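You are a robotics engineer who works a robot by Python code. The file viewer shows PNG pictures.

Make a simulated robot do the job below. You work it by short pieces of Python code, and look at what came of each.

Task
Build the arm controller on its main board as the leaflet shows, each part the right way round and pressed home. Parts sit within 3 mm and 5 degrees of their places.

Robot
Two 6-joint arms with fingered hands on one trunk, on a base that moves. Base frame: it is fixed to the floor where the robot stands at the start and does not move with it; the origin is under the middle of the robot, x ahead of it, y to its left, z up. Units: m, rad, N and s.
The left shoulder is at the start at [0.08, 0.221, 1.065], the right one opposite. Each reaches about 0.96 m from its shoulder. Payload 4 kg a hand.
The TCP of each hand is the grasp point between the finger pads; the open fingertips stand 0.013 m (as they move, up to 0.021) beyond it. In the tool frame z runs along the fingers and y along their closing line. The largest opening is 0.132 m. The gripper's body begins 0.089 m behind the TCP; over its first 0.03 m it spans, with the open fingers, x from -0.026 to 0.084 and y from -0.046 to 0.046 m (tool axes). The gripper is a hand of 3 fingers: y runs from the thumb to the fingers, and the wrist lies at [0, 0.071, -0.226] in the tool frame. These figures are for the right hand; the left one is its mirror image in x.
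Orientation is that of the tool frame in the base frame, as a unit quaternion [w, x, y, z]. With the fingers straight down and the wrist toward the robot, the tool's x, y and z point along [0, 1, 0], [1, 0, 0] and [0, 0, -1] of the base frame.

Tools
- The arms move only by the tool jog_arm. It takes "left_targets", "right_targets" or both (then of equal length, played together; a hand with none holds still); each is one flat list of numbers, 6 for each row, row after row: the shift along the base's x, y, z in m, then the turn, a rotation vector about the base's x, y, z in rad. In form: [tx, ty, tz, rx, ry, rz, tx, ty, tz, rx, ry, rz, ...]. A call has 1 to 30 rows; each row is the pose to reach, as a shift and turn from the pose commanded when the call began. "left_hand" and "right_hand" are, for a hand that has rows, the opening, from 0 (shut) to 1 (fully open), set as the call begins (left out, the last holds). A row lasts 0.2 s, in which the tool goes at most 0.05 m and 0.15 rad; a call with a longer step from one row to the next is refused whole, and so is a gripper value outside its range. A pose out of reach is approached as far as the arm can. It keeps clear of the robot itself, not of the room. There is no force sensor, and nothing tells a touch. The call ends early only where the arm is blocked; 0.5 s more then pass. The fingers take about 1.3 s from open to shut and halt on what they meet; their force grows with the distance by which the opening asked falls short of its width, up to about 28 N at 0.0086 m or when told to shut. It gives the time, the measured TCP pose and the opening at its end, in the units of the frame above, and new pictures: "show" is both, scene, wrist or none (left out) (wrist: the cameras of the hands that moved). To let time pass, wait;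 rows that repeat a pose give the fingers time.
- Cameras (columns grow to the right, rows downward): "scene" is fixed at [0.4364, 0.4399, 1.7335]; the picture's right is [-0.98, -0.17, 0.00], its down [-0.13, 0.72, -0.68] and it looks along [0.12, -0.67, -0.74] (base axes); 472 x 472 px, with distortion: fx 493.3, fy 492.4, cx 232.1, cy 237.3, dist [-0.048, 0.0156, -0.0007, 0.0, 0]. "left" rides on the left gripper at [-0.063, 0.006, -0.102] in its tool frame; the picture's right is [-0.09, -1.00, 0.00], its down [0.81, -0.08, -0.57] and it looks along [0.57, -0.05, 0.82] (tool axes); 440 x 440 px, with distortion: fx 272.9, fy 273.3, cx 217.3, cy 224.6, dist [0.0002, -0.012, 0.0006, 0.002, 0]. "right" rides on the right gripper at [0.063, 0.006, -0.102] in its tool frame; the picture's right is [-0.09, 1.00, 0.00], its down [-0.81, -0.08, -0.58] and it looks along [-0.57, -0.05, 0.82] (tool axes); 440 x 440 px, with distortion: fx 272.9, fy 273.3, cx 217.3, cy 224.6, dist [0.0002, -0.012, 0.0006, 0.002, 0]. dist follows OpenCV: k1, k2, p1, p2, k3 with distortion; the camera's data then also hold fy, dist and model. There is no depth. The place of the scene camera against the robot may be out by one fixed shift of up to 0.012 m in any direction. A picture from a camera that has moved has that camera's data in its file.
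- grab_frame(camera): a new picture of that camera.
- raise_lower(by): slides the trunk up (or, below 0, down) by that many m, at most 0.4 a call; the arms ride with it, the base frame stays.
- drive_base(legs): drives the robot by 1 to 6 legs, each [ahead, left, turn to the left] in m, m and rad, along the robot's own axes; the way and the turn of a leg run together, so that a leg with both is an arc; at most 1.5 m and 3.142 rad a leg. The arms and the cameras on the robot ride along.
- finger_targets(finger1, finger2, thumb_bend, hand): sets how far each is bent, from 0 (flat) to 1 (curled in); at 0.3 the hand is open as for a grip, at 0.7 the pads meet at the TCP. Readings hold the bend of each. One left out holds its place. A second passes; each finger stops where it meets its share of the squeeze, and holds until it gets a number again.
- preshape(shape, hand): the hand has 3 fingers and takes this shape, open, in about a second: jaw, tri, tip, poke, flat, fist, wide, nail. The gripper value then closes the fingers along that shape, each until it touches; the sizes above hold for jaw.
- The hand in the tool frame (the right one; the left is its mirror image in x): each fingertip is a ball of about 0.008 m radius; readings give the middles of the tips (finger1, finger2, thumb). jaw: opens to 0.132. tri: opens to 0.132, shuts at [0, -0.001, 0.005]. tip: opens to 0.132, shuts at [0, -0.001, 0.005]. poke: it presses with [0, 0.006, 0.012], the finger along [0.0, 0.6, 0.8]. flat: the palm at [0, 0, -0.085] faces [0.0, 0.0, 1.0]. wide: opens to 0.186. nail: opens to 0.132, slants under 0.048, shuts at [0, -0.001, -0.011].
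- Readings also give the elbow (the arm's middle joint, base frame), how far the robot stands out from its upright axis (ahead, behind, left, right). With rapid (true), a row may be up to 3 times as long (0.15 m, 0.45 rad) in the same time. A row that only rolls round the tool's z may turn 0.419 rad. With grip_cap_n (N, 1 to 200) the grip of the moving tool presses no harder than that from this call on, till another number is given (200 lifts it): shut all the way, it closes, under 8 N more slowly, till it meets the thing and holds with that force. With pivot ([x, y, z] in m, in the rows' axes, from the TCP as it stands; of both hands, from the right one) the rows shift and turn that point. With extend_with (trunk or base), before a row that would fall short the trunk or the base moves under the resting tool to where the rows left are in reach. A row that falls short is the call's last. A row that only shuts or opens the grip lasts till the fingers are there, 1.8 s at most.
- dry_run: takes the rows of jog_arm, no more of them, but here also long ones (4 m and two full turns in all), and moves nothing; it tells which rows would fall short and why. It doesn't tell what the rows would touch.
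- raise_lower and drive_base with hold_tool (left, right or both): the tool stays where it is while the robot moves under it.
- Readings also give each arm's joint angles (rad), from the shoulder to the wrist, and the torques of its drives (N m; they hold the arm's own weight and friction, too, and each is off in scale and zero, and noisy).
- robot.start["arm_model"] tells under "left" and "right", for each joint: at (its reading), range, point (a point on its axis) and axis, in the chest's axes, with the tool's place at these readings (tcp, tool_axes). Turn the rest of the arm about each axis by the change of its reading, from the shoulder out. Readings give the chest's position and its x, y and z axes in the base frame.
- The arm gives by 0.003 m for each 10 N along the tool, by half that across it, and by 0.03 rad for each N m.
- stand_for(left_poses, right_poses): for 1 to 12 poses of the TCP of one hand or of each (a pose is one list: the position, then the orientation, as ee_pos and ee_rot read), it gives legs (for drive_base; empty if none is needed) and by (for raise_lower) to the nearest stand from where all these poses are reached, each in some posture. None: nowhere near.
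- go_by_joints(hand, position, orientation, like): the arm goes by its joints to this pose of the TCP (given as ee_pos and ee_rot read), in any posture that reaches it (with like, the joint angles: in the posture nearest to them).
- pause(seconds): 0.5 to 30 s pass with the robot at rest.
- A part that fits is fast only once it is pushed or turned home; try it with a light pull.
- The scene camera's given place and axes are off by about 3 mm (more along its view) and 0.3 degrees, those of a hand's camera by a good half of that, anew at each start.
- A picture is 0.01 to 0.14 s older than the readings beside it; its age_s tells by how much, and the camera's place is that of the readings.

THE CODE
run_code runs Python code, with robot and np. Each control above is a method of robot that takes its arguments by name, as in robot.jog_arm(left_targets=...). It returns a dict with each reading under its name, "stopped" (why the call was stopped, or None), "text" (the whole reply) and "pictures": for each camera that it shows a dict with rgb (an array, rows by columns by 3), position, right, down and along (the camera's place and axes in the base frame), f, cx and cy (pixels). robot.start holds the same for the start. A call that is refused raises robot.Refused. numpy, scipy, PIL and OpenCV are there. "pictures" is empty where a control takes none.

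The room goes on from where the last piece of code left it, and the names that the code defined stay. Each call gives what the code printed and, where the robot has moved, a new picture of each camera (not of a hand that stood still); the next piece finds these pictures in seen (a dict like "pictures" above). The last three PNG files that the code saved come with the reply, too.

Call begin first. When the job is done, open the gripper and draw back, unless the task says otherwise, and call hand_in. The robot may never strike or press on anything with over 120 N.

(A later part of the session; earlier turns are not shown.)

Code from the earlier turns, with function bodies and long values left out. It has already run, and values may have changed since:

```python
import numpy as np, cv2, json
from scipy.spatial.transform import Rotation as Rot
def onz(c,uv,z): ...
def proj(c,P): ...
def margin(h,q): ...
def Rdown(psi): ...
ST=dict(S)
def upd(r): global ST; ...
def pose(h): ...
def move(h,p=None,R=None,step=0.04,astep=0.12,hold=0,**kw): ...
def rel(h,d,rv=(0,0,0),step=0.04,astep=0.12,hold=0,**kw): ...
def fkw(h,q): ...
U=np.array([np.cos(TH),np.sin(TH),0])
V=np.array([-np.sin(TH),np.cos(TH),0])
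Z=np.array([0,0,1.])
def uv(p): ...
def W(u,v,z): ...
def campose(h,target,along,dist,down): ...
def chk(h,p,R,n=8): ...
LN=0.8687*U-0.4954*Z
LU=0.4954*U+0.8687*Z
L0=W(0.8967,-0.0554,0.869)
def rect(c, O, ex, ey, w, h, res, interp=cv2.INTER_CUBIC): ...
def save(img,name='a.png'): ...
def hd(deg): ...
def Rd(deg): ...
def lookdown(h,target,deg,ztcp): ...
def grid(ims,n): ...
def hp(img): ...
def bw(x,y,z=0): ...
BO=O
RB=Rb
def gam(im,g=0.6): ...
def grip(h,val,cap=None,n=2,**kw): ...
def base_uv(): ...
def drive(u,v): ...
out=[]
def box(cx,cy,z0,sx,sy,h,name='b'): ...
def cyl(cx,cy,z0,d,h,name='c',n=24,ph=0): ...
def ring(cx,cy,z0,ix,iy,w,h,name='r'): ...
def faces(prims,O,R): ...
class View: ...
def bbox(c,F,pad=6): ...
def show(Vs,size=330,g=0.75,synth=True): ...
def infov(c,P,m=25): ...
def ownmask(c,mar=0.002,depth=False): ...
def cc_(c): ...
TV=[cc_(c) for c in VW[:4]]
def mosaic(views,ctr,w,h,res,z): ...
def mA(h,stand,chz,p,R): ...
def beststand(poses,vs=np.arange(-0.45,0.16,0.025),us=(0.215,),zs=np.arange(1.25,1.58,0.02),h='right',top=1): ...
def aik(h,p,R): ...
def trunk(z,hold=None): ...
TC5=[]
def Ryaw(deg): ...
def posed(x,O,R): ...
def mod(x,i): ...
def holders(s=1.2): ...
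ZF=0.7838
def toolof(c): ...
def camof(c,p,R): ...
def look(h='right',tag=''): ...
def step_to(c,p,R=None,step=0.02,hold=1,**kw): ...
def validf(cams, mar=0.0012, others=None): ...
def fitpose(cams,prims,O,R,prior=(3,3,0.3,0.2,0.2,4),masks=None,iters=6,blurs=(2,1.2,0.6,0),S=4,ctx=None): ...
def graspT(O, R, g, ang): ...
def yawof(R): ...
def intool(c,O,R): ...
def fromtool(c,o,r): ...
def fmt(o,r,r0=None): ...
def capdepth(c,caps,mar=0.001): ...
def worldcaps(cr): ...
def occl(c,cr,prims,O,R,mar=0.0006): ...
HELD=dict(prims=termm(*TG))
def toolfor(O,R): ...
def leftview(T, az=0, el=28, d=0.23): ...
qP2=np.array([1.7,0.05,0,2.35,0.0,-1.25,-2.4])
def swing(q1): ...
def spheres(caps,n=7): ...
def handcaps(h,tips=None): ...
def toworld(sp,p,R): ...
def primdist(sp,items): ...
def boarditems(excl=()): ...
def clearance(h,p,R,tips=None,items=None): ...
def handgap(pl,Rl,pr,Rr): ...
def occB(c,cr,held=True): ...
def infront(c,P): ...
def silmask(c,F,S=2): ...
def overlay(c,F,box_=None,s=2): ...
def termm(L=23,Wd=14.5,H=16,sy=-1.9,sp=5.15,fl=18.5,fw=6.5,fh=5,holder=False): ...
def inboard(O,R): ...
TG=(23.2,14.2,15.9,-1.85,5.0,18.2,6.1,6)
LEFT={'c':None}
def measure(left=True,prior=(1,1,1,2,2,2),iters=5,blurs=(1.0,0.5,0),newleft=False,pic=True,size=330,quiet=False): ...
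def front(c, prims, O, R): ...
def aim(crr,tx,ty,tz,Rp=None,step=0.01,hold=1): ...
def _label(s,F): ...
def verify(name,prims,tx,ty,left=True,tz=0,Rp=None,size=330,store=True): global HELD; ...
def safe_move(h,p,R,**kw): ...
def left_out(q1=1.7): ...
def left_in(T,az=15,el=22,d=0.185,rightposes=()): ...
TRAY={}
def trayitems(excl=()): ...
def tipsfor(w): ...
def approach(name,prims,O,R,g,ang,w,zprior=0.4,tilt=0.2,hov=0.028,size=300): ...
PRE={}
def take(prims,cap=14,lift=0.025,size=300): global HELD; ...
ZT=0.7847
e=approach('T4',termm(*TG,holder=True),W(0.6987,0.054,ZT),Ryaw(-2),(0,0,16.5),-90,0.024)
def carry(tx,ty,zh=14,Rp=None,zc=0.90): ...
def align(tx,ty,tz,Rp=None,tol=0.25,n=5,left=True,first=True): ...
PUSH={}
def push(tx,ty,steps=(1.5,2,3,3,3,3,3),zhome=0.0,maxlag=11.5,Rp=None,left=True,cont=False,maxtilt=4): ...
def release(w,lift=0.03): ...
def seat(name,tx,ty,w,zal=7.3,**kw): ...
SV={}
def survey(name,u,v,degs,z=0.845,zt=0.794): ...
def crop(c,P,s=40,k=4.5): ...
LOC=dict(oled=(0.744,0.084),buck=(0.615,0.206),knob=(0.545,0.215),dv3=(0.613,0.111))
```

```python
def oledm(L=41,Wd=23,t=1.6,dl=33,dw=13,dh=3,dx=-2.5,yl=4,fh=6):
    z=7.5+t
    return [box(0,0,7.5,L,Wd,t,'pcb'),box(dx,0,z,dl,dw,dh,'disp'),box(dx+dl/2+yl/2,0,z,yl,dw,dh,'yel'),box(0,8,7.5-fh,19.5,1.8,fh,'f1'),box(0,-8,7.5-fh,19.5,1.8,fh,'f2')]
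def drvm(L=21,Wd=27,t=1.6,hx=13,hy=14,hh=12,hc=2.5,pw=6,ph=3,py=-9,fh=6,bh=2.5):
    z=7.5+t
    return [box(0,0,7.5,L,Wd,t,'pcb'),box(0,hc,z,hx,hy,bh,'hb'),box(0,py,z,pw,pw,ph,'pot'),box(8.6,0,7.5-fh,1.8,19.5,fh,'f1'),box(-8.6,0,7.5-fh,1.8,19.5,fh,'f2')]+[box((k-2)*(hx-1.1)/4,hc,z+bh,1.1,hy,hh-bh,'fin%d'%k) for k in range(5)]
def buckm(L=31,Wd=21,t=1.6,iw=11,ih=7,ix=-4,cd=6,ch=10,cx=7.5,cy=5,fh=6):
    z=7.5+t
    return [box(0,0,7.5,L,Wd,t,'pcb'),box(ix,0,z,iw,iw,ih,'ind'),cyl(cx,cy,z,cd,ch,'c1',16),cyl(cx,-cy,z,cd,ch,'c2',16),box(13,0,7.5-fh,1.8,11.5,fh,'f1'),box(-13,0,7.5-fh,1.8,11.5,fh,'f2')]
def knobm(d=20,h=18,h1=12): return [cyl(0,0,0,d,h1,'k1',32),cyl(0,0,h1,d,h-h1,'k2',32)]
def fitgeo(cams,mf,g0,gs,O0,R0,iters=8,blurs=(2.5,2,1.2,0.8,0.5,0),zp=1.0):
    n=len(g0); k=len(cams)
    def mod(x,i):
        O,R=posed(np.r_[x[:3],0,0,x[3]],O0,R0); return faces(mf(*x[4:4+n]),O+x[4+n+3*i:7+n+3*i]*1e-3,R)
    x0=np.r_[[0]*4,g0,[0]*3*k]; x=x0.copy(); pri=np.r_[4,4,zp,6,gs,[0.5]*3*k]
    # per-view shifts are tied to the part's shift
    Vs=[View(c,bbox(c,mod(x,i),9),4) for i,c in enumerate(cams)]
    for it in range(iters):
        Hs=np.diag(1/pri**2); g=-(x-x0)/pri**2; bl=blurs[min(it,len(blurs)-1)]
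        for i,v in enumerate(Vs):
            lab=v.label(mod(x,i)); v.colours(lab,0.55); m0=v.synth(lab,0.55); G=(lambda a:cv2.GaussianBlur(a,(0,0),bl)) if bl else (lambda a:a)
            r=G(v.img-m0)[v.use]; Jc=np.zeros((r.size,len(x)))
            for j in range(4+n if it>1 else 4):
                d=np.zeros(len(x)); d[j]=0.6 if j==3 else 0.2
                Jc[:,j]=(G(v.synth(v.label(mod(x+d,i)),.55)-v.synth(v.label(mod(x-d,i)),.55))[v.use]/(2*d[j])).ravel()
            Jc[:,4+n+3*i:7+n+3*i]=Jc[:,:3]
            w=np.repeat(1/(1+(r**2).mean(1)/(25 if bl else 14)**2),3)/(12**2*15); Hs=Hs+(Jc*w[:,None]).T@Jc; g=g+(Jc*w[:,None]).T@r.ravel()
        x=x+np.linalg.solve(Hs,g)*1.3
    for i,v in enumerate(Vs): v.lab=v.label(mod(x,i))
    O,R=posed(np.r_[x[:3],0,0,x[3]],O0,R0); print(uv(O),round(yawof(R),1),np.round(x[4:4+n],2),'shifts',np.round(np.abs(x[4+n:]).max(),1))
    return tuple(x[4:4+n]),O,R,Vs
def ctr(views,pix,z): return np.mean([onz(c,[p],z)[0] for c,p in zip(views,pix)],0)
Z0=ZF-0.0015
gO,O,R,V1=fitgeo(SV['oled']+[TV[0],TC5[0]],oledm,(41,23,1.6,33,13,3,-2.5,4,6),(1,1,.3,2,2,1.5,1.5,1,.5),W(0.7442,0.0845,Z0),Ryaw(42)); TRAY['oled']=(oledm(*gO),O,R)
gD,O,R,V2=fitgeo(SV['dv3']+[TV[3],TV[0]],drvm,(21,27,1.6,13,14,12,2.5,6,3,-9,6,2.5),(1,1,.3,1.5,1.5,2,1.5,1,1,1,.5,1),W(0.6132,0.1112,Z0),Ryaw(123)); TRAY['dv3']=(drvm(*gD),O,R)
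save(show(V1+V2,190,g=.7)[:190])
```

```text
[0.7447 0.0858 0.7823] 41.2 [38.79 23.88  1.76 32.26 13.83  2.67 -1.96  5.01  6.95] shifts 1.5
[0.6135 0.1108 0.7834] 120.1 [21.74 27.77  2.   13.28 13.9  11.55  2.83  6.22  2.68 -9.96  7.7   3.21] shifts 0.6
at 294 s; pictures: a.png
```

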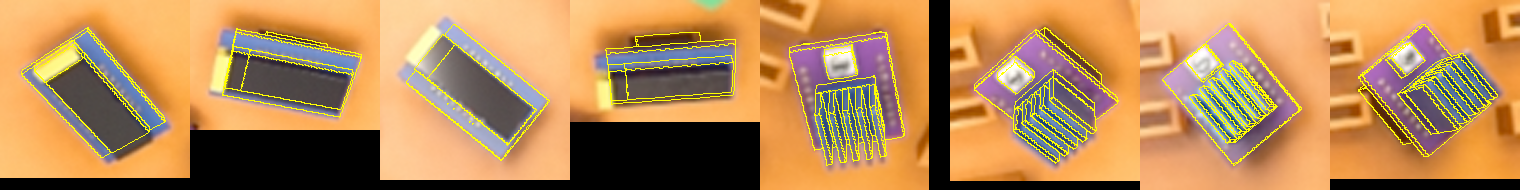

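```python
gB,O,R,V3=fitgeo(SV['buck']+[TV[3]],buckm,(31,21,1.6,11,7,-4,6,10,7.5,5,6),(1,1,.3,1.5,2,1.5,1,2,1.5,1,.5),W(0.6140,0.2065,Z0),Ryaw(76)); TRAY['buck']=(buckm(*gB),O,R)
gK,O,R,V4=fitgeo(SV['knob']+[TV[3],SV['buck'][0]],knobm,(20,18,12),(2,3,3),W(0.5420,0.2225,ZF),Ryaw(0),zp=0.5); TRAY['knob']=(knobm(*gK),O,R)
save(np.vstack([show(V1+V2,180,g=.7)[:180],show(V3+V4,180,g=.7)[:180]]))
```

```text
[0.6134 0.2061 0.7833] 76.9 [31.24 18.38  1.69 11.76  7.03 -3.63  6.4  12.31  7.14  4.91  6.17] shifts 1.3
[0.5408 0.2243 0.7855] 2.2 [19.26 14.81  6.94] shifts 0.9
at 294 s; pictures: a.png
```

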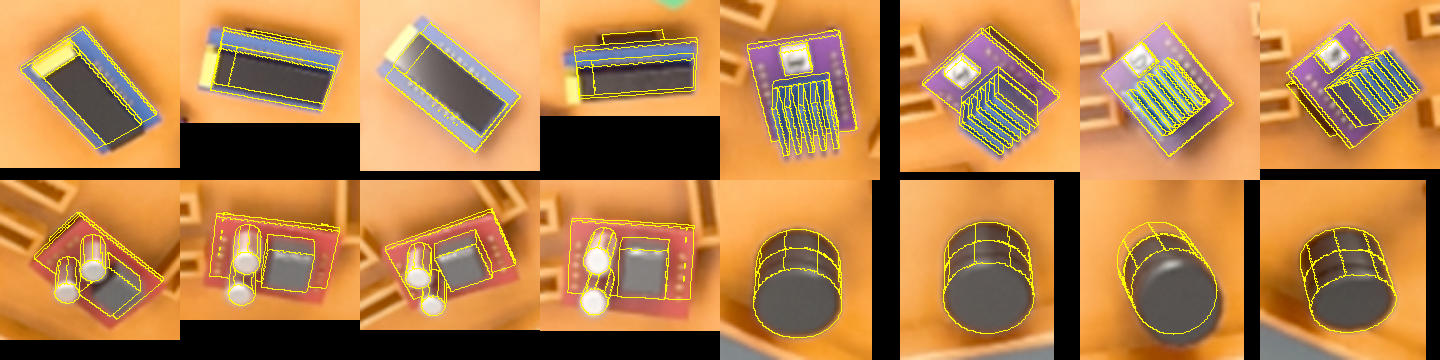

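```python
from scipy.optimize import minimize
def notorange(c):
    im=c['rgb'].astype(np.float32); r,g,b=im[...,0],im[...,1],im[...,2]
    s=(g-b)/(r-b+12)   # orange: about 0.4..0.7
    return np.clip(np.maximum((0.27-s)/0.12,(g+5-r)/25),0,1)*1.0
def silfit(cams,prims,O,R,zfree=False,rng=(6,12)):
    data=[]
    for c in cams:
        F=faces(prims,O,R); bb=np.clip(bbox(c,F,16),0,440).astype(int); m=notorange(c)[bb[1]:bb[3],bb[0]:bb[2]]
        v=~ownmask(c,0.002)[bb[1]:bb[3],bb[0]:bb[2]] if c['tips'][0][1]<0.09 else np.ones(m.shape,bool)
        data.append((c,bb,(m-0.5)*v))
    def cost(x):
        Oo,Rr=posed([x[0],x[1],x[3] if zfree else 0,0,0,x[2]],O,R); F=faces(prims,Oo,Rr); tot=0
        for c,bb,m in data:
            G=[f for f in F if (c['position']-f[0][0])@f[1]>0]; PX=np.round((((proj(c,np.vstack([f[0] for f in G]))-bb[:2])+.5)*3-.5)*16).astype(np.int32)
            im=np.zeros((m.shape[0]*3,m.shape[1]*3),np.uint8); k=0
            for f in G: cv2.fillConvexPoly(im,PX[k:k+len(f[0])],255,8,4); k+=len(f[0])
            tot-=(cv2.resize(im,m.shape[::-1],interpolation=cv2.INTER_AREA)/255*m).sum()
        return tot
    x=np.zeros(4)
    for sc in (1,0.3):
        r=minimize(cost,x,method='Nelder-Mead',options=dict(initial_simplex=x+np.vstack([np.zeros(4),np.diag([rng[0]/2,rng[0]/2,rng[1]/2,2])*sc]),xatol=0.1,fatol=0.5,maxfev=150)); x=r.x
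    return posed([x[0],x[1],x[3] if zfree else 0,0,0,x[2]],O,R)
cams=SV['oled']+[TV[0],TC5[0]]; g0=(42,24,1.8,34,14,2.7,-2,5,7.5)
O,R=silfit(cams,oledm(*g0),W(0.7442,0.0845,ZF),Ryaw(42),True); print(uv(O))
gO,O,R,V1=fitgeo(cams,oledm,g0,(1,1,.3,2,1,1,1.5,1,.5),O,R,blurs=(1.5,1.2,1,0.8,0.5,0)); TRAY['oled']=(oledm(*gO),O,R)
cams=SV['buck']+[TV[3]]; g0=(32,22,1.8,11.5,7,-4,6.4,11,7.2,5,7.5)
O,R=silfit(cams,buckm(*g0),W(0.6135,0.207,ZF),Ryaw(76),True); print(uv(O))
gB,O,R,V3=fitgeo(cams,buckm,g0,(1,1,.3,1.5,2,1.5,1,2,1.5,1,.5),O,R,blurs=(1.5,1.2,1,0.8,0.5,0)); TRAY['buck']=(buckm(*gB),O,R)
save(np.vstack([show(V1,260,g=.7)[:260],show(V3,260,g=.7)[:260]]))
```

```text
[0.7444 0.0842 0.7855]
[0.7446 0.0837 0.7859] 41.2 [41.49 23.82  1.84 35.37 12.93  4.   -1.3   4.42  8.32] shifts 0.9
[0.6136 0.2063 0.7871]
[0.6134 0.2059 0.7871] 74.5 [31.64 22.2   1.5  12.34  7.7  -3.44  6.42  9.89  6.96  4.81  7.54] shifts 0.8
at 294 s; pictures: a.png
```

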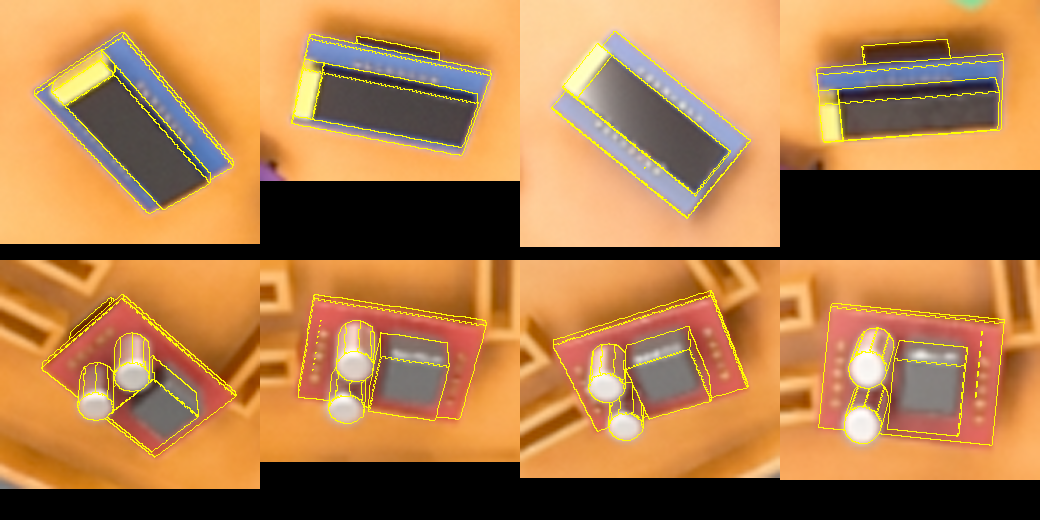

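```python
gD=(21.7,27.7,1.8,13.2,13.9,11.5,2.8,6.2,2.7,-9.9,8.2,3.0)
for n,(u,v,yw) in dict(dv1=(0.795,0.083,188),dv2=(0.744,0.165,220),dv3=(0.6135,0.111,120),dv4=(0.565,-0.145,-88),dv5=(0.498,-0.032,-82)).items():
    cams=[c for c in TV+SV['oled']+SV['dv3'] if infov(c,W(u,v,0.795),45) and proj(c,W(u,v,0.795))[0][1]<330][:3]
    O,R=W(u,v,0.7850),Ryaw(yw)
    if n!='dv3': O,R=silfit(cams,drvm(*gD),O,R)
    O,R,x,sd,Vs=fitpose(cams,drvm(*gD),O,R,prior=(2,2,1,.2,.2,5),masks=[np.zeros((440,440),bool)]*3); TRAY[n]=(drvm(*gD),O,R); print(n,len(cams),uv(O),round(yawof(R),1))
    SV['_'+n]=Vs[:2]
save(show(sum([SV['_dv%d'%k] for k in range(1,6)],[]),160,g=.7)[:160])
Tp=[W(0.6985+0.0016*k,0.0543+0.0478*k,0.7838) for k in range(4)]
for k in (1,2,3):
    for w in (0.024,0.021):
        print(k,w,[clearance('right',*graspT(Tp[k],Ryaw(-1.9),(0,0,z),-90),tips=tipsfor(w),items=trayitems()) for z in (16.5,18)])
```

```text
dv1 3 [0.7962 0.0828 0.7844] 190.8
dv2 3 [0.7438 0.1661 0.7858] -140.1
dv3 3 [0.6136 0.1108 0.7854] 120.0
dv4 1 [ 0.565  -0.1453  0.7854] -85.1
dv5 1 [ 0.4972 -0.0315  0.7859] -77.2
1 0.024 [(-0.8, 'oled:pcb', 10), (-0.3, 'oled:pcb', 10)]
1 0.021 [(0.2, 'oled:pcb', 10), (0.6, 'oled:pcb', 10)]
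2 0.024 [(3.8, 'dv2:pcb', 10), (4.1, 'dv2:pcb', 10)]
2 0.021 [(4.9, 'dv2:pcb', 10), (5.2, 'dv2:pcb', 10)]
3 0.024 [(16.5, 'dv2:pcb', 8), (16.7, 'dv2:pcb', 10)]
3 0.021 [(17.3, 'dv2:pcb', 8), (17.7, 'dv2:pcb', 10)]
at 294 s; pictures: a.png
```

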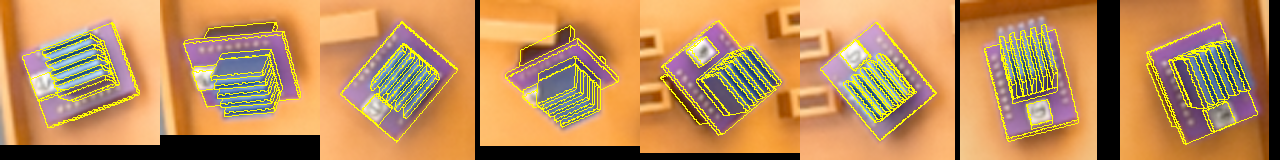

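```python
ZT=0.7838
safe_move('right',W(0.70,0.08,0.88),Rd(178))
e=approach('T3',termm(*TG,holder=True),Tp[1],Ryaw(-1.9),(0,0,19),-90,0.0205)
if np.abs(e).max()<1.2: take(termm(*TG))
```

```text
hover [-0.4 -0.5 -0.6  0.   0.   0.4]
clr (1.3, 'oled:pcb', 10)
grasp err (tool) [-0.29 -0.21 -1.46] at [0.7005 0.1015 0.7832] -1.7 w 0.0197
grasp err (tool) [ 0.33 -0.69  1.33]
at 303 s; pictures: scene, right, a.png
```

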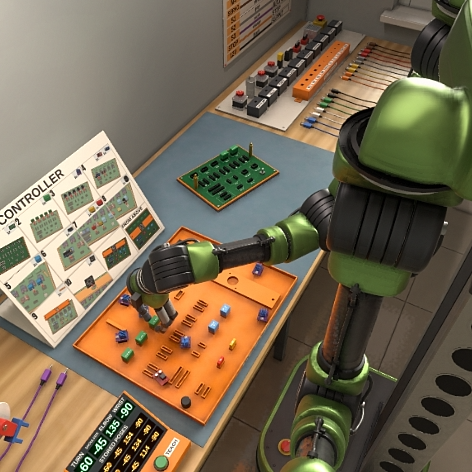

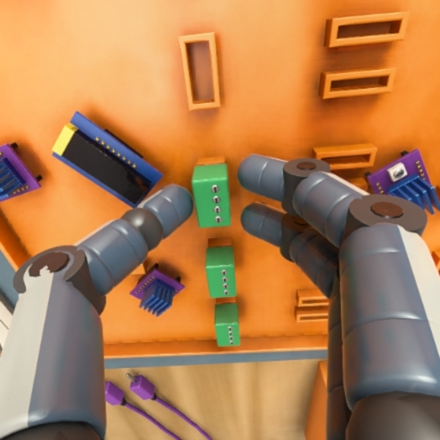

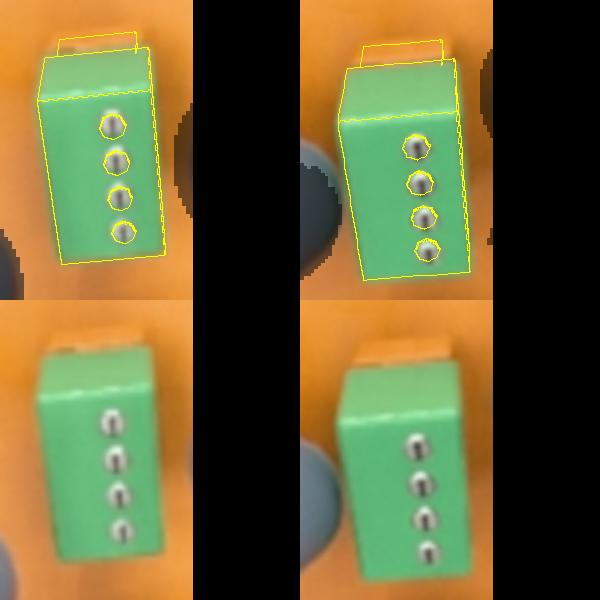

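```python
def touchup(e,g,ang):
    pt,Rt=toolof(PRE['c']); rel('right',Rt@np.array(e)*1e-3,hold=1); prims,O,R=TRAY[PRE['name']]
    c=look(); O,R,x,sd,Vs2=fitpose([c],prims,O,R,prior=(2,2,0.7,.2,.2,3),masks=[occl(c,c,prims,O,R)],iters=4,blurs=(1,0.5,0))
    pg,Rg=graspT(O,R,g,ang); pt,Rt=toolof(c); e=Rt.T@(pg-pt)*1000; print('grasp err (tool)',np.round(e,2))
    PRE['c']=c; PRE['o'],PRE['r']=intool(c,O,R); return e
e=touchup(e,(0,0,19),-90); take(termm(*TG))
def to_board(v=-0.275):
    p,R=pose('right'); safe_move('right',np.r_[p[:2],0.90],R)
    if abs(base_uv()[0][1]-v)>0.015: drive(0.215,v)
to_board(); carry(0,62); left_in(bw(0.0,0.062,0.018))
seat('T3',0,62,0.024)
```

```text
grasp err (tool) [-0.47  0.34  1.36]
w 0.012 0.012 tips [[0.0116, 0.0141, 0.0047], [-0.012, 0.0141, 0.0056], [0.0002, -0.0132, 0.0029]] before o [-0.46  0.36 24.86] after o [-0.4   1.72 23.67] rot [ 0.65  1.78 -3.23]
base (array([ 0.2144, -0.2762]), -0.329)
right clr at home (4.5, 'fix:sT2', 4) margin 0.38
left clr (17.1, 'fix:soledb', 3) [np.float64(50.8)]
part [ 2.39 63.68 13.85] [-1.76  3.38 -1.75] tcp [ 3.88 65.23 36.46] slip [ 0.4 -0.1  1.   3.6 -0.4 -1.8] ncc [0.86 0.64] w 0.0118
part [-1.39 61.98  8.32] [ 0.7   1.56 -0.02] tcp [-1.04 62.73 30.25] slip [ 0.2 -0.   0.8  0.5 -1.4  0.2] ncc [0.85 0.67] w 0.0118
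part [-0.23 61.91  7.28] [ 0.02  0.11 -0.05] tcp [-0.68 62.97 28.74] slip [-0.1 -0.2  0.5 -0.1 -0.2 -0.1] ncc [0.8  0.67] w 0.0118
  push part [ 0.15 61.58  7.22] [ 0.  -0.2 -0.1] tcp z 28.7 lag 1.5 w 0.0118 tq 12.34 5.2
  push part [ 0.   61.59  5.85] [-0.3 -0.3  0.1] tcp z 27.3 lag 2.1 w 0.012 tq 12.43 5.18
  push part [-0.08 61.64  4.86] [-0.  -0.6  0.2] tcp z 26.1 lag 3.9 w 0.0124 tq 10.9 3.9
  push part [-0.17 61.75  3.53] [-0.2 -1.3  0.4] tcp z 24.4 lag 5.1 w 0.0124 tq 8.73 3.64
  push part [-0.01 61.69  2.44] [-0.2 -1.9  0.3] tcp z 22.8 lag 6.6 w 0.0131 tq 8.46 2.96
  push part [ 0.32 61.7   0.63] [-0.2 -1.6  0.4] tcp z 20.8 lag 7.5 w 0.0134 tq 10.2 2.44
  push part [ 0.05 62.06  0.24] [0.6 0.1 0.2] tcp z 19.7 lag 9.4 w 0.0149 tq 7.42 1.88
T3 seat [ 0.33 61.41  0.22] [-0.73  0.02 -0.11] ncc [0.85 0.61]
at 333 s; pictures: scene, right, left, a.png
```

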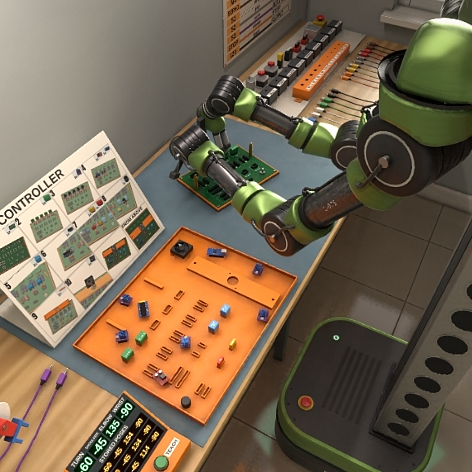

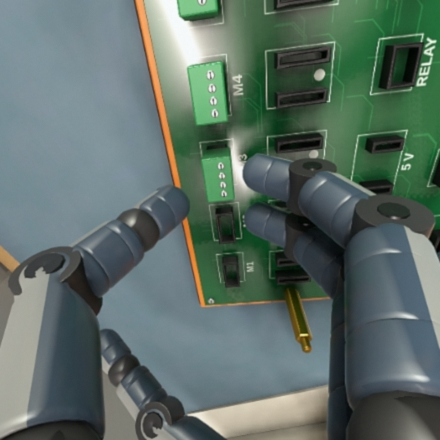

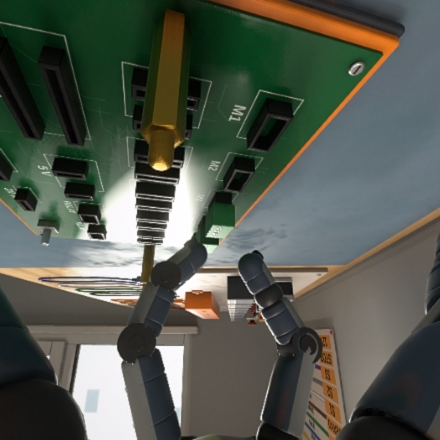

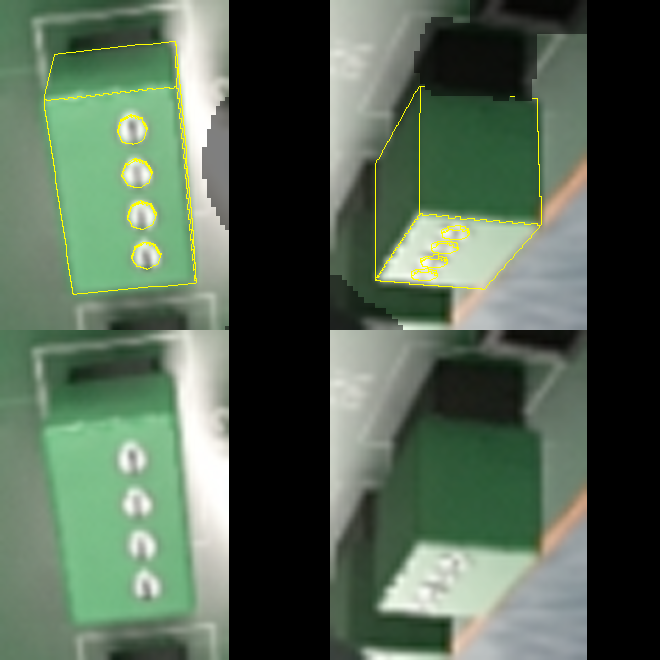

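```python
def to_tray(v,p=None,R=None):
    pp,RR=pose('right'); safe_move('right',np.r_[pp[:2],0.90],RR); left_out()
    safe_move('right',W(0.70,base_uv()[0][1]+0.08,0.91) if p is None else p,Rd(168) if R is None else R)
    if abs(base_uv()[0][1]-v)>0.015: drive(0.215,v)
to_tray(-0.13)
e=approach('T2',termm(*TG,holder=True),Tp[2],Ryaw(-1.9),(0,0,17.5),-90,0.023)
assert np.abs(e[:2]).max()<1.2 and abs(e[2])<1.8
take(termm(*TG)); to_board(); carry(-40,62); left_in(bw(-0.04,0.062,0.018))
seat('T2',-40,62,0.024)
```

```text
base (array([ 0.2198, -0.1284]), -0.319)
hover [ 0.  -0.6 -0.6  0.   0.  -0.3]
clr (3.7, 'dv2:pcb', 10)
grasp err (tool) [ 0.26 -0.7  -0.26] at [0.7022 0.15   0.7833] -1.5 w 0.0241
w 0.0127 0.0126 tips [[0.0117, 0.0143, 0.0048], [-0.0112, 0.0142, 0.0045], [-0.001, -0.0135, 0.0024]] before o [ 0.27 -0.66 21.74] after o [ 0.37  0.75 21.74] rot [ 3.57  2.46 -0.49]
base (array([ 0.2123, -0.2775]), -0.325)
right clr at home (4.0, 'fix:sT1', 0) margin 0.41
left clr (19.7, 'fix:soledb', 3) [np.float64(52.4)]
part [-40.01  63.65  14.13] [-2.43  5.14 -1.8 ] tcp [-38.83  65.47  34.19] slip [ 0.6  0.2  1.6  5.3 -1.4 -1.6] ncc [0.87 0.51] w 0.0121
part [-39.95  62.35   8.06] [ 1.4  -0.41  0.37] tcp [-41.08  62.84  27.64] slip [ 0.1 -0.6  0.6 -1.  -0.8  0.1] ncc [0.85 0.48] w 0.0121
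part [-40.39  61.7    7.77] [ 0.48 -0.3   0.03] tcp [-41.56  62.52  27.15] slip [-0.1 -0.2  0.2 -0.4 -0.   0.1] ncc [0.86 0.53] w 0.0121
part [-39.96  61.98   7.36] [ 0.65 -0.71  0.15] tcp [-40.95  62.8   27.27] slip [ 0.1  0.1 -0.5 -0.6  0.3  0.2] ncc [0.87 0.53] w 0.0121
  push part [-40.15  61.88   6.26] [ 0.6  0.6 -0.2] tcp z 25.5 lag -0.3 w 0.0121 tq 11.81 4.78
  push part [-40.16  62.05   5.41] [ 0.9 -0.4  0.2] tcp z 24.7 lag 0.9 w 0.0122 tq 12.5 4.6
  push part [-40.48  62.34   4.61] [ 1.1 -0.6  0.7] tcp z 24.1 lag 3.3 w 0.0122 tq 9.61 4.2
  push part [-40.39  62.25   3.22] [ 1.3 -0.2  0.6] tcp z 22.2 lag 4.4 w 0.0127 tq 8.88 3.41
  push part [-40.29  62.07   0.6 ] [ 0.8 -0.2  0.6] tcp z 19.2 lag 4.5 w 0.0128 tq 9.07 3.4
  push part [-40.02  61.96   0.37] [ 0.3 -0.1  0.6] tcp z 18.8 lag 7.1 w 0.0127 tq 7.78 1.62
T2 seat [-39.53  61.86   0.36] [ 0.59 -0.1  -0.1 ] ncc [0.86 0.52]
at 381 s; pictures: scene, right, left, a.png
```

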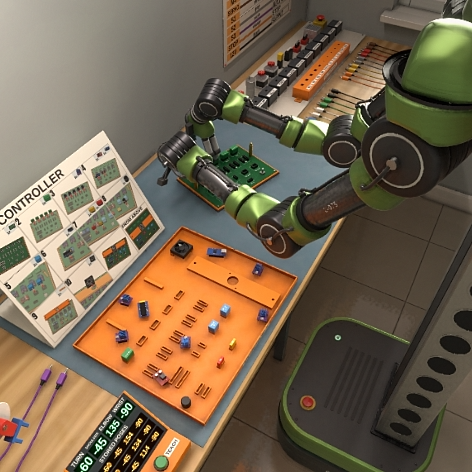

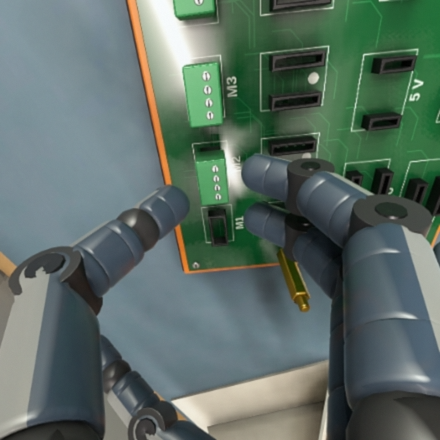

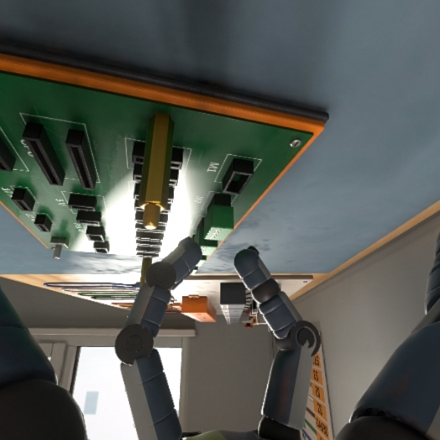

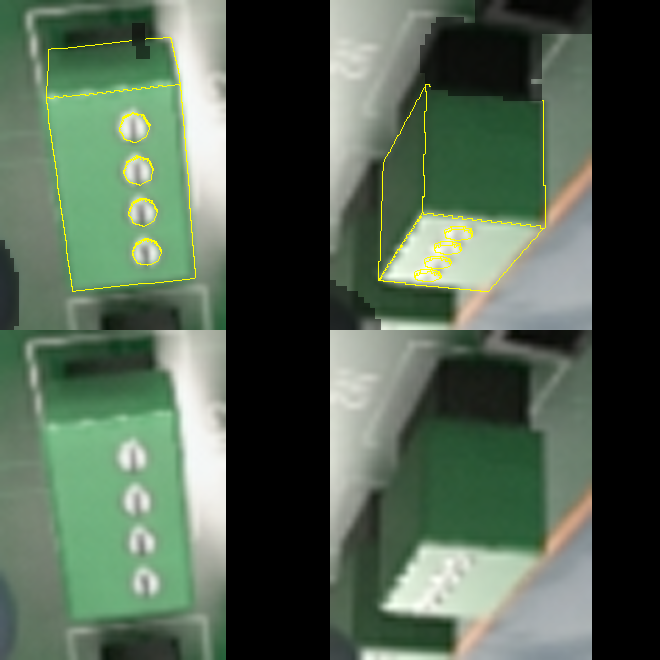

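```python
LEAF=('leaflet',[box(0,0,-8,420,335,8,'lf')],L0+V*0.094+LU*0.062,np.c_[-V,LU,-LN])
_bi=boarditems
def boarditems(excl=()): return _bi(excl)+[LEAF]
for T in ((-0.04,0.062),(-0.08,0.062)):
  for az,el in ((15,22),(25,30),(32,30)):
    p,R=leftview(bw(*T,0.018),az,el,0.19); print(T,az,el,clearance('left',p,R,items=[LEAF]),clearance('left',p,R),handgap(p,R,*graspT(bw(*T,0),RB,(0,0,17),-90)))
to_tray(-0.10)
e=approach('T1',termm(*TG,holder=True),Tp[3],Ryaw(-1.9),(0,0,17.5),-90,0.024)
assert np.abs(e[:2]).max()<1.2 and abs(e[2])<1.8
take(termm(*TG)); to_board(); carry(-80,62)
```

```text
(-0.04, 0.062) 15 22 (34.3, 'leaflet:lf', 12) (23.7, 'fix:soledb', 3) 44.5
(-0.04, 0.062) 25 30 (62.7, 'leaflet:lf', 12) (31.0, 'fix:soledb', 3) 19.1
(-0.04, 0.062) 32 30 (76.7, 'leaflet:lf', 12) (31.0, 'fix:soleda', 3) 15.6
(-0.08, 0.062) 15 22 (-4.9, 'leaflet:lf', 12) (-4.9, 'leaflet:lf', 12) 44.5
(-0.08, 0.062) 25 30 (27.6, 'leaflet:lf', 12) (27.6, 'leaflet:lf', 12) 19.1
(-0.08, 0.062) 32 30 (44.3, 'leaflet:lf', 12) (34.5, 'fix:soleda', 3) 15.6
base (array([ 0.2192, -0.098 ]), -0.326)
hover [ 0.3 -0.6 -0.   0.   0.   0.2]
clr (16.6, 'dv2:pcb', 10)
grasp err (tool) [-0.17 -0.15 -1.37] at [0.704  0.1984 0.7827] -2.2 w 0.0234
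grasp err (tool) [-0.16 -0.26  0.37]
w 0.0123 0.0123 tips [[0.0122, 0.0144, 0.0048], [-0.0123, 0.0139, 0.0047], [-0.0003, -0.0136, 0.0021]] before o [-0.16 -0.27 22.37] after o [ 0.11  0.74 21.7 ] rot [ 3.22  2.11 -0.01]
base (array([ 0.2152, -0.2736]), -0.316)
right clr at home (3.4, 'fix:p-1', 5) margin 0.48
at 411 s; pictures: scene, right, left, a.png
```

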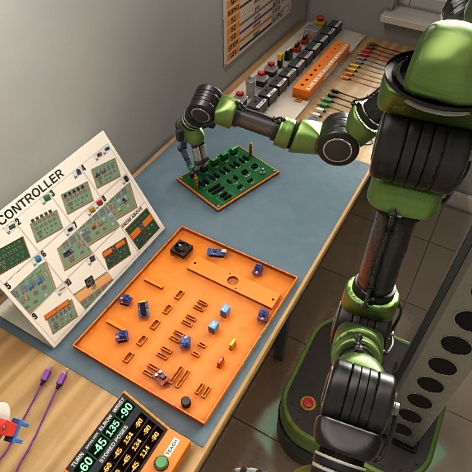

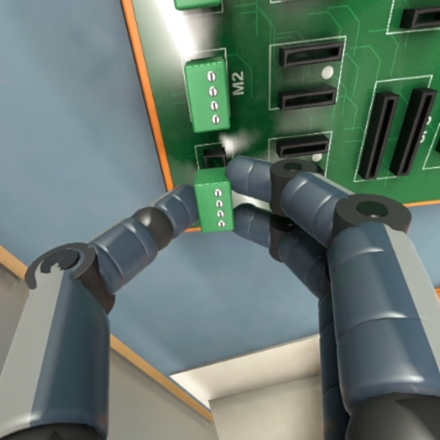

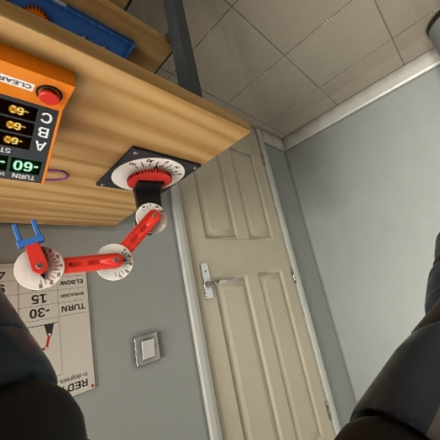

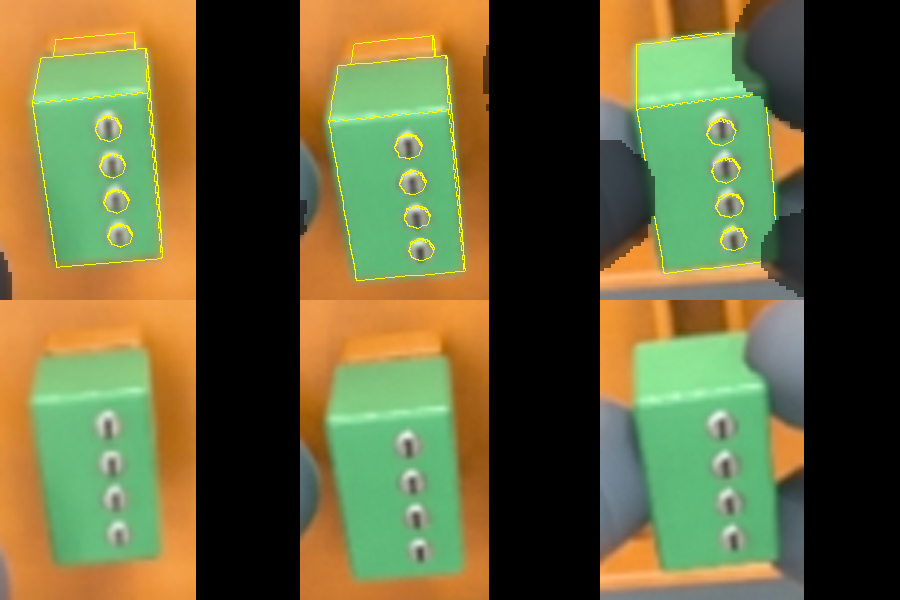

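```python
print(clearance('right',*toolfor(bw(-0.08,0.062,0),RB),tips=tipsfor(0.021)))
left_in(bw(-0.08,0.062,0.018),33,26,0.20)
seat('T1',-80,62,0.021)
```

```text
(2.5, 'fix:p-1', 5)
left clr (36.1, 'fix:soleda', 3) [np.float64(49.2)]
part [-80.13  63.55  14.58] [-1.31  3.34 -0.41] tcp [-79.33  64.9   34.97] slip [ 0.6 -0.5  1.2  3.1 -1.1 -0.2] ncc [0.86 0.5 ] w 0.0114
part [-80.05  61.66   7.95] [-0.2  -0.24  0.29] tcp [-80.34  62.59  28.62] slip [-0.   0.1 -0.2 -0.1  0.4  0.2] ncc [0.84 0.45] w 0.0114
part [-79.91  61.73   7.67] [-0.53 -0.46  0.28] tcp [-80.21  62.79  28.43] slip [-0.1  0.1 -0.1  0.1  0.4 -0. ] ncc [0.84 0.47] w 0.0114
part [-79.87  61.89   6.66] [-0.1 -0.2 -0.3] tcp [-80.09  62.75  27.25] slip [ 0.1 -0.1  0.2 -0.2 -0.1 -0.1] ncc [0.84 0.47] w 0.0114
  push part [-80.67  61.8    6.2 ] [-0.3  0.1 -0.3] tcp z 26.5 lag 0.8 w 0.0115 tq 13.17 5.0
  push part [-80.97  62.19   4.79] [ 0.2  0.8 -0.5] tcp z 24.8 lag 1.0 w 0.0115 tq 12.36 4.59
  push part [-80.83  62.16   4.55] [ 0.3  1.  -0.7] tcp z 24.1 lag 3.3 w 0.0117 tq 10.01 3.89
  push part [-80.81  62.62   4.14] [ 0.8  2.  -0.8] tcp z 23.6 lag 5.8 w 0.0118 tq 8.95 2.75
  push part [-80.59  62.53   0.18] [ 0.5  1.6 -0.7] tcp z 20.0 lag 5.2 w 0.0123 tq 9.31 2.69
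  push part [-80.82  62.47  -0.1 ] [ 1.   2.  -0.7] tcp z 19.5 lag 7.8 w 0.0123 tq 8.42 1.62
T1 seat [-80.32  61.86  -0.14] [ 0.48  1.47 -1.62] ncc [0.85 0.48]
at 429 s; pictures: scene, right, left, a.png
```

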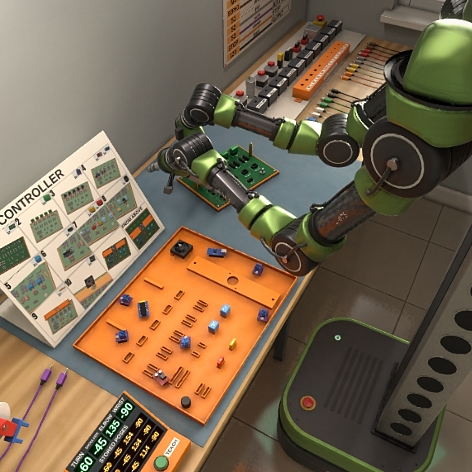

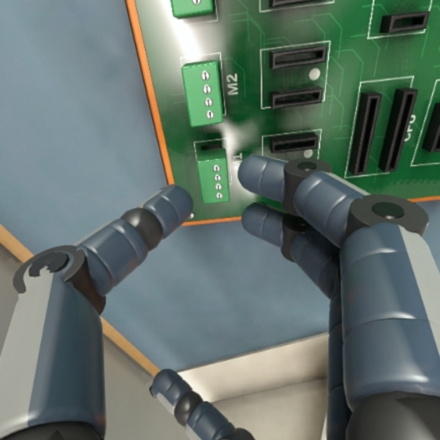

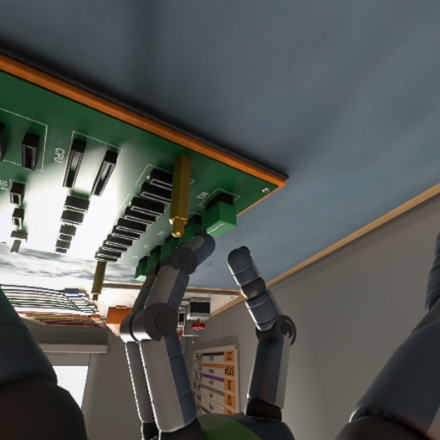

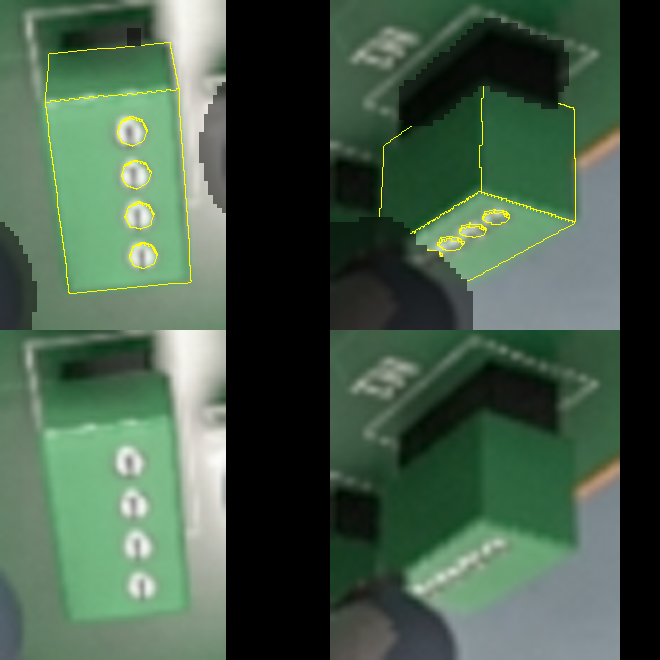

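```python
rel('right',[0,0,0.06]); p,R=pose('left'); safe_move('left',p+Z*0.09,R)
pr=W(0.68,-0.42,0.90); Rr=Rd(100); grip('right',0.10,n=2); safe_move('right',pr,Rr)
out=[]
for al,d in ((-hd(100)-0.05*Z,0.175),(-hd(135)-0.05*Z,0.175)):
    pl,Rl=campose('left',pr,al,d,Z); g=handgap(pl,Rl,pr,Rr); print(g,chk('left',pl,Rl),clearance('left',pl,Rl))
    if g>15 and chk('left',pl,Rl)[0]>0.02:
        safe_move('left',pl,Rl,hold=1); c=look('left'); cr=look('right'); p,R=toolof(cr)
        ex=np.cross(al,Z); ex/=np.linalg.norm(ex)
        o=gam(rect(c,p+R@np.array([0,0.015,0.0]),ex,Z,0.07,0.05,0.0001).astype(np.float32),0.55).copy()
        for yy in range(-30,31,5): cv2.line(o,(int(349.5+yy*10),0),(int(349.5+yy*10),12),(255,255,0),1)
        for zz in range(-20,21,5): cv2.line(o,(0,int(249.5+zz*10)),(12,int(249.5+zz*10)),(255,255,0) if zz else (255,0,0),1)
        out.append(o)
if out: save(np.hstack(out))
print(ST['right_fingertips'])
```

```text
Traceback (most recent call last):
  File "code75", line 3, in <module>
    pr=W(0.68,-0.42,0.90); Rr=Rd(100); grip('right',0.10,n=2); safe_move('right',pr,Rr)
                                                               ~~~~~~~~~^^^^^^^^^^^^^^^
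  File "code63", line 4, in safe_move
    if m<0.0 and not(q is not None and margin(h,q)>0.02 and m>-0.01): raise RuntimeError('unreachable %s %s %s'%(h,m,q))
                                                                      ^^^^^^^^^^^^^^^^^^^^^^^^^^^^^^^^^^^^^^^^^^^^^^^^^^
RuntimeError: unreachable right -0.13 [-0.37  0.16  0.    2.01 -0.85 -2.13 -1.86]
at 433 s; pictures: scene, right, left
```

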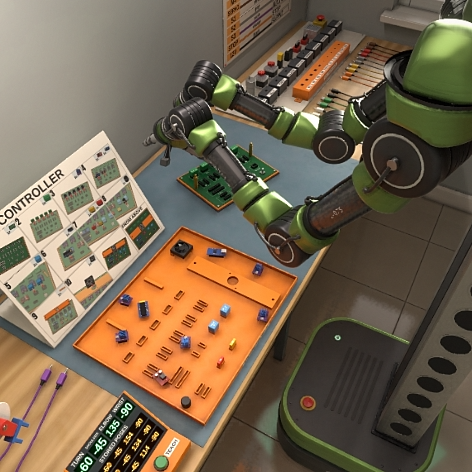

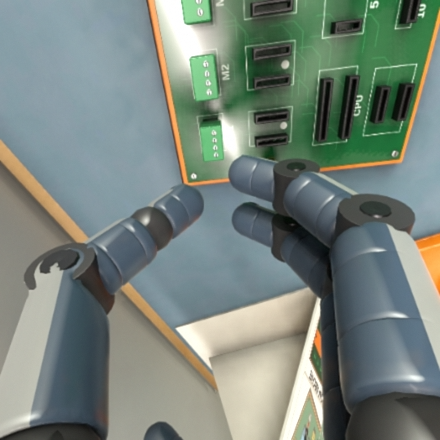

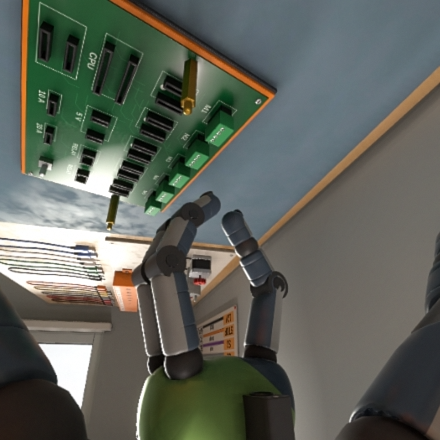

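```python
pr=W(0.80,-0.52,0.905); Rr=Rd(112); print(chk('right',pr,Rr)); safe_move('right',pr,Rr)
out=[]
for al,d in ((-hd(112)-0.05*Z,0.19),(-hd(75)-0.05*Z,0.185)):
    pl,Rl=campose('left',pr,al,d,Z); g=handgap(pl,Rl,pr,Rr); print(g,chk('left',pl,Rl),clearance('left',pl,Rl))
    if g>15 and chk('left',pl,Rl)[0]>0.02 and clearance('left',pl,Rl)[0]>15:
        safe_move('left',pl,Rl,hold=1); c=look('left'); cr=look('right'); p,R=toolof(cr)
        ex=np.cross(al,Z); ex/=np.linalg.norm(ex)
        o=gam(rect(c,p+R@np.array([0,0.015,0.0]),ex,Z,0.07,0.05,0.0001).astype(np.float32),0.55).copy()
        for yy in range(-30,31,5): cv2.line(o,(int(349.5+yy*10),0),(int(349.5+yy*10),12),(255,255,0),1)
        for zz in range(-20,21,5): cv2.line(o,(0,int(249.5+zz*10)),(12,int(249.5+zz*10)),(255,255,0) if zz else (255,0,0),1)
        out.append(o)
if out: save(np.hstack(out))
print(ST['right_fingertips'])
```

```text
(0.21, array([-0.08,  0.36,  0.  ,  1.74, -0.68, -1.79, -2.13]))
67.6 (0.58, array([-0.64,  0.15,  0.  ,  1.73, -0.3 , -0.78, -1.77])) (80.4, 'fix:sh', 3)
62.1 (0.02, array([-0.39,  0.47,  0.  ,  1.28,  0.79, -0.89, -2.98])) (51.0, 'fix:pp-1', 12)
[[0.0112, 0.0147, 0.0046], [-0.0123, 0.0139, 0.0045], [0.0002, -0.0157, 0.0039]]
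at 437 s; pictures: scene, right, left, a.png
```

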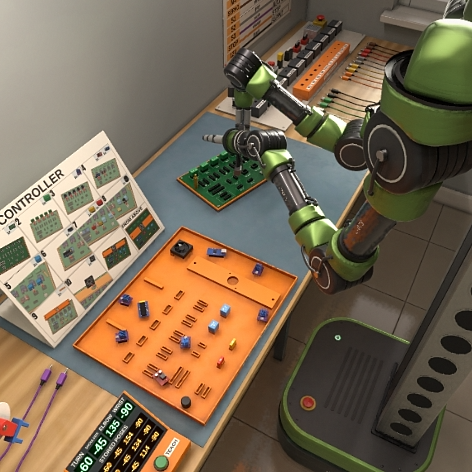

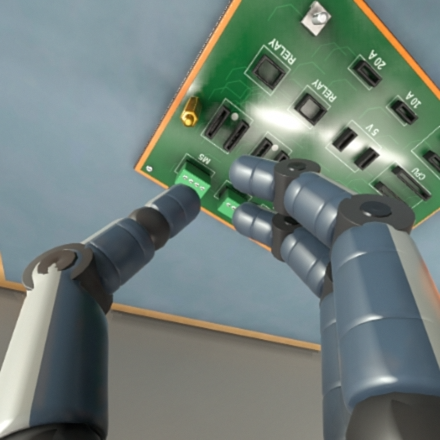

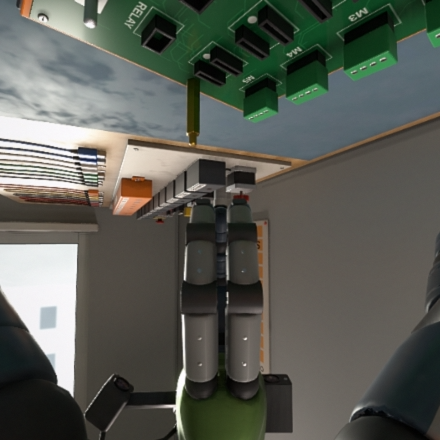

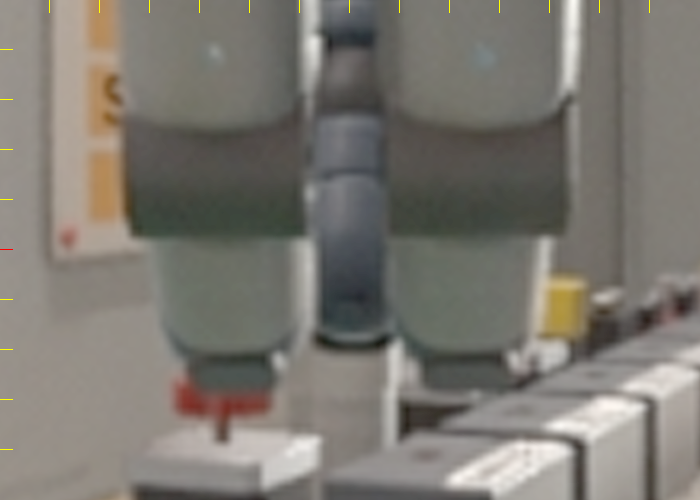

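```python
p,R=pose('left'); safe_move('left',W(0.74,-0.28,0.96),R); left_out()
# tray outline from the mosaic corners, walls fitted in the top views
def traym(w=410,d=335,h=10,t=3): return ring(0,0,0,w-2*t,d-2*t,t,h,'wall')
cs=[]
for (u,v) in ((0.824,0.2335),(0.8085,-0.182),(0.487,0.247),(0.471,-0.170)):
    cams=[c for c in TV+TC5+sum([SV[k] for k in ('oled','buck','knob','dv3')],[]) if infov(c,W(u,v,0.795),12) and not ownmask(c)[tuple(np.round(proj(c,W(u,v,0.795))[0][::-1]).astype(int))]]
    cs.append([gam(rect(c,W(u,v,0.795),-V,U,0.04,0.04,0.0002).astype(np.float32),1.0) for c in cams][:3]); print(len(cams))
save(grid(sum([x+[np.zeros((200,200,3),np.uint8)]*(3-len(x)) for x in cs],[]),6))
def graspT(O,R,g,ang,tilt=0):
    Rt=R@Rdown(np.radians(ang))@Rot.from_rotvec([np.radians(tilt),0,0]).as_matrix()
    return O+R@np.array(g)*1e-3-Rt@np.array([0,-0.0005*(tilt!=0),0.0045]),Rt
GD=((0,3.8,18.5),-90,-6)
pg,Rg=graspT(np.zeros(3),np.eye(3),*GD); print((pg+tipsfor(0.011)@Rg.T)*1000)
for n in ('dv1','dv2','dv3','dv4','dv5'):
    pg,Rg=graspT(*TRAY[n][1:],*GD); print(n,round(yawof(Rg)),beststand([(pg,Rg),(pg+Z*0.07,Rg)],vs=np.arange(-0.35,0.16,0.05),us=(0.215,0.15),zs=np.arange(1.3,1.56,0.025),top=2))
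```

```text
8
3
7
1
[[ 12.      -9.9767  19.4452]
 [-12.      -9.9767  19.4452]
 [ -0.      17.9745  17.513 ]]
dv1 11 [array([-0.071,  0.215,  0.15 ,  1.475]), array([-0.104,  0.215,  0.1  ,  1.45 ])]
dv2 40 [array([-0.023,  0.215,  0.15 ,  1.5  ]), array([-0.055,  0.215,  0.1  ,  1.475])]
dv3 -60 [array([ 0.596,  0.215, -0.05 ,  1.5  ]), array([ 0.585,  0.215, -0.   ,  1.525])]
dv4 95 [array([0.63 , 0.215, 0.15 , 1.55 ]), array([0.601, 0.15 , 0.15 , 1.55 ])]
dv5 103 [array([0.466, 0.15 , 0.15 , 1.55 ]), array([0.452, 0.215, 0.15 , 1.55 ])]
at 444 s; pictures: scene, left, a.png
```

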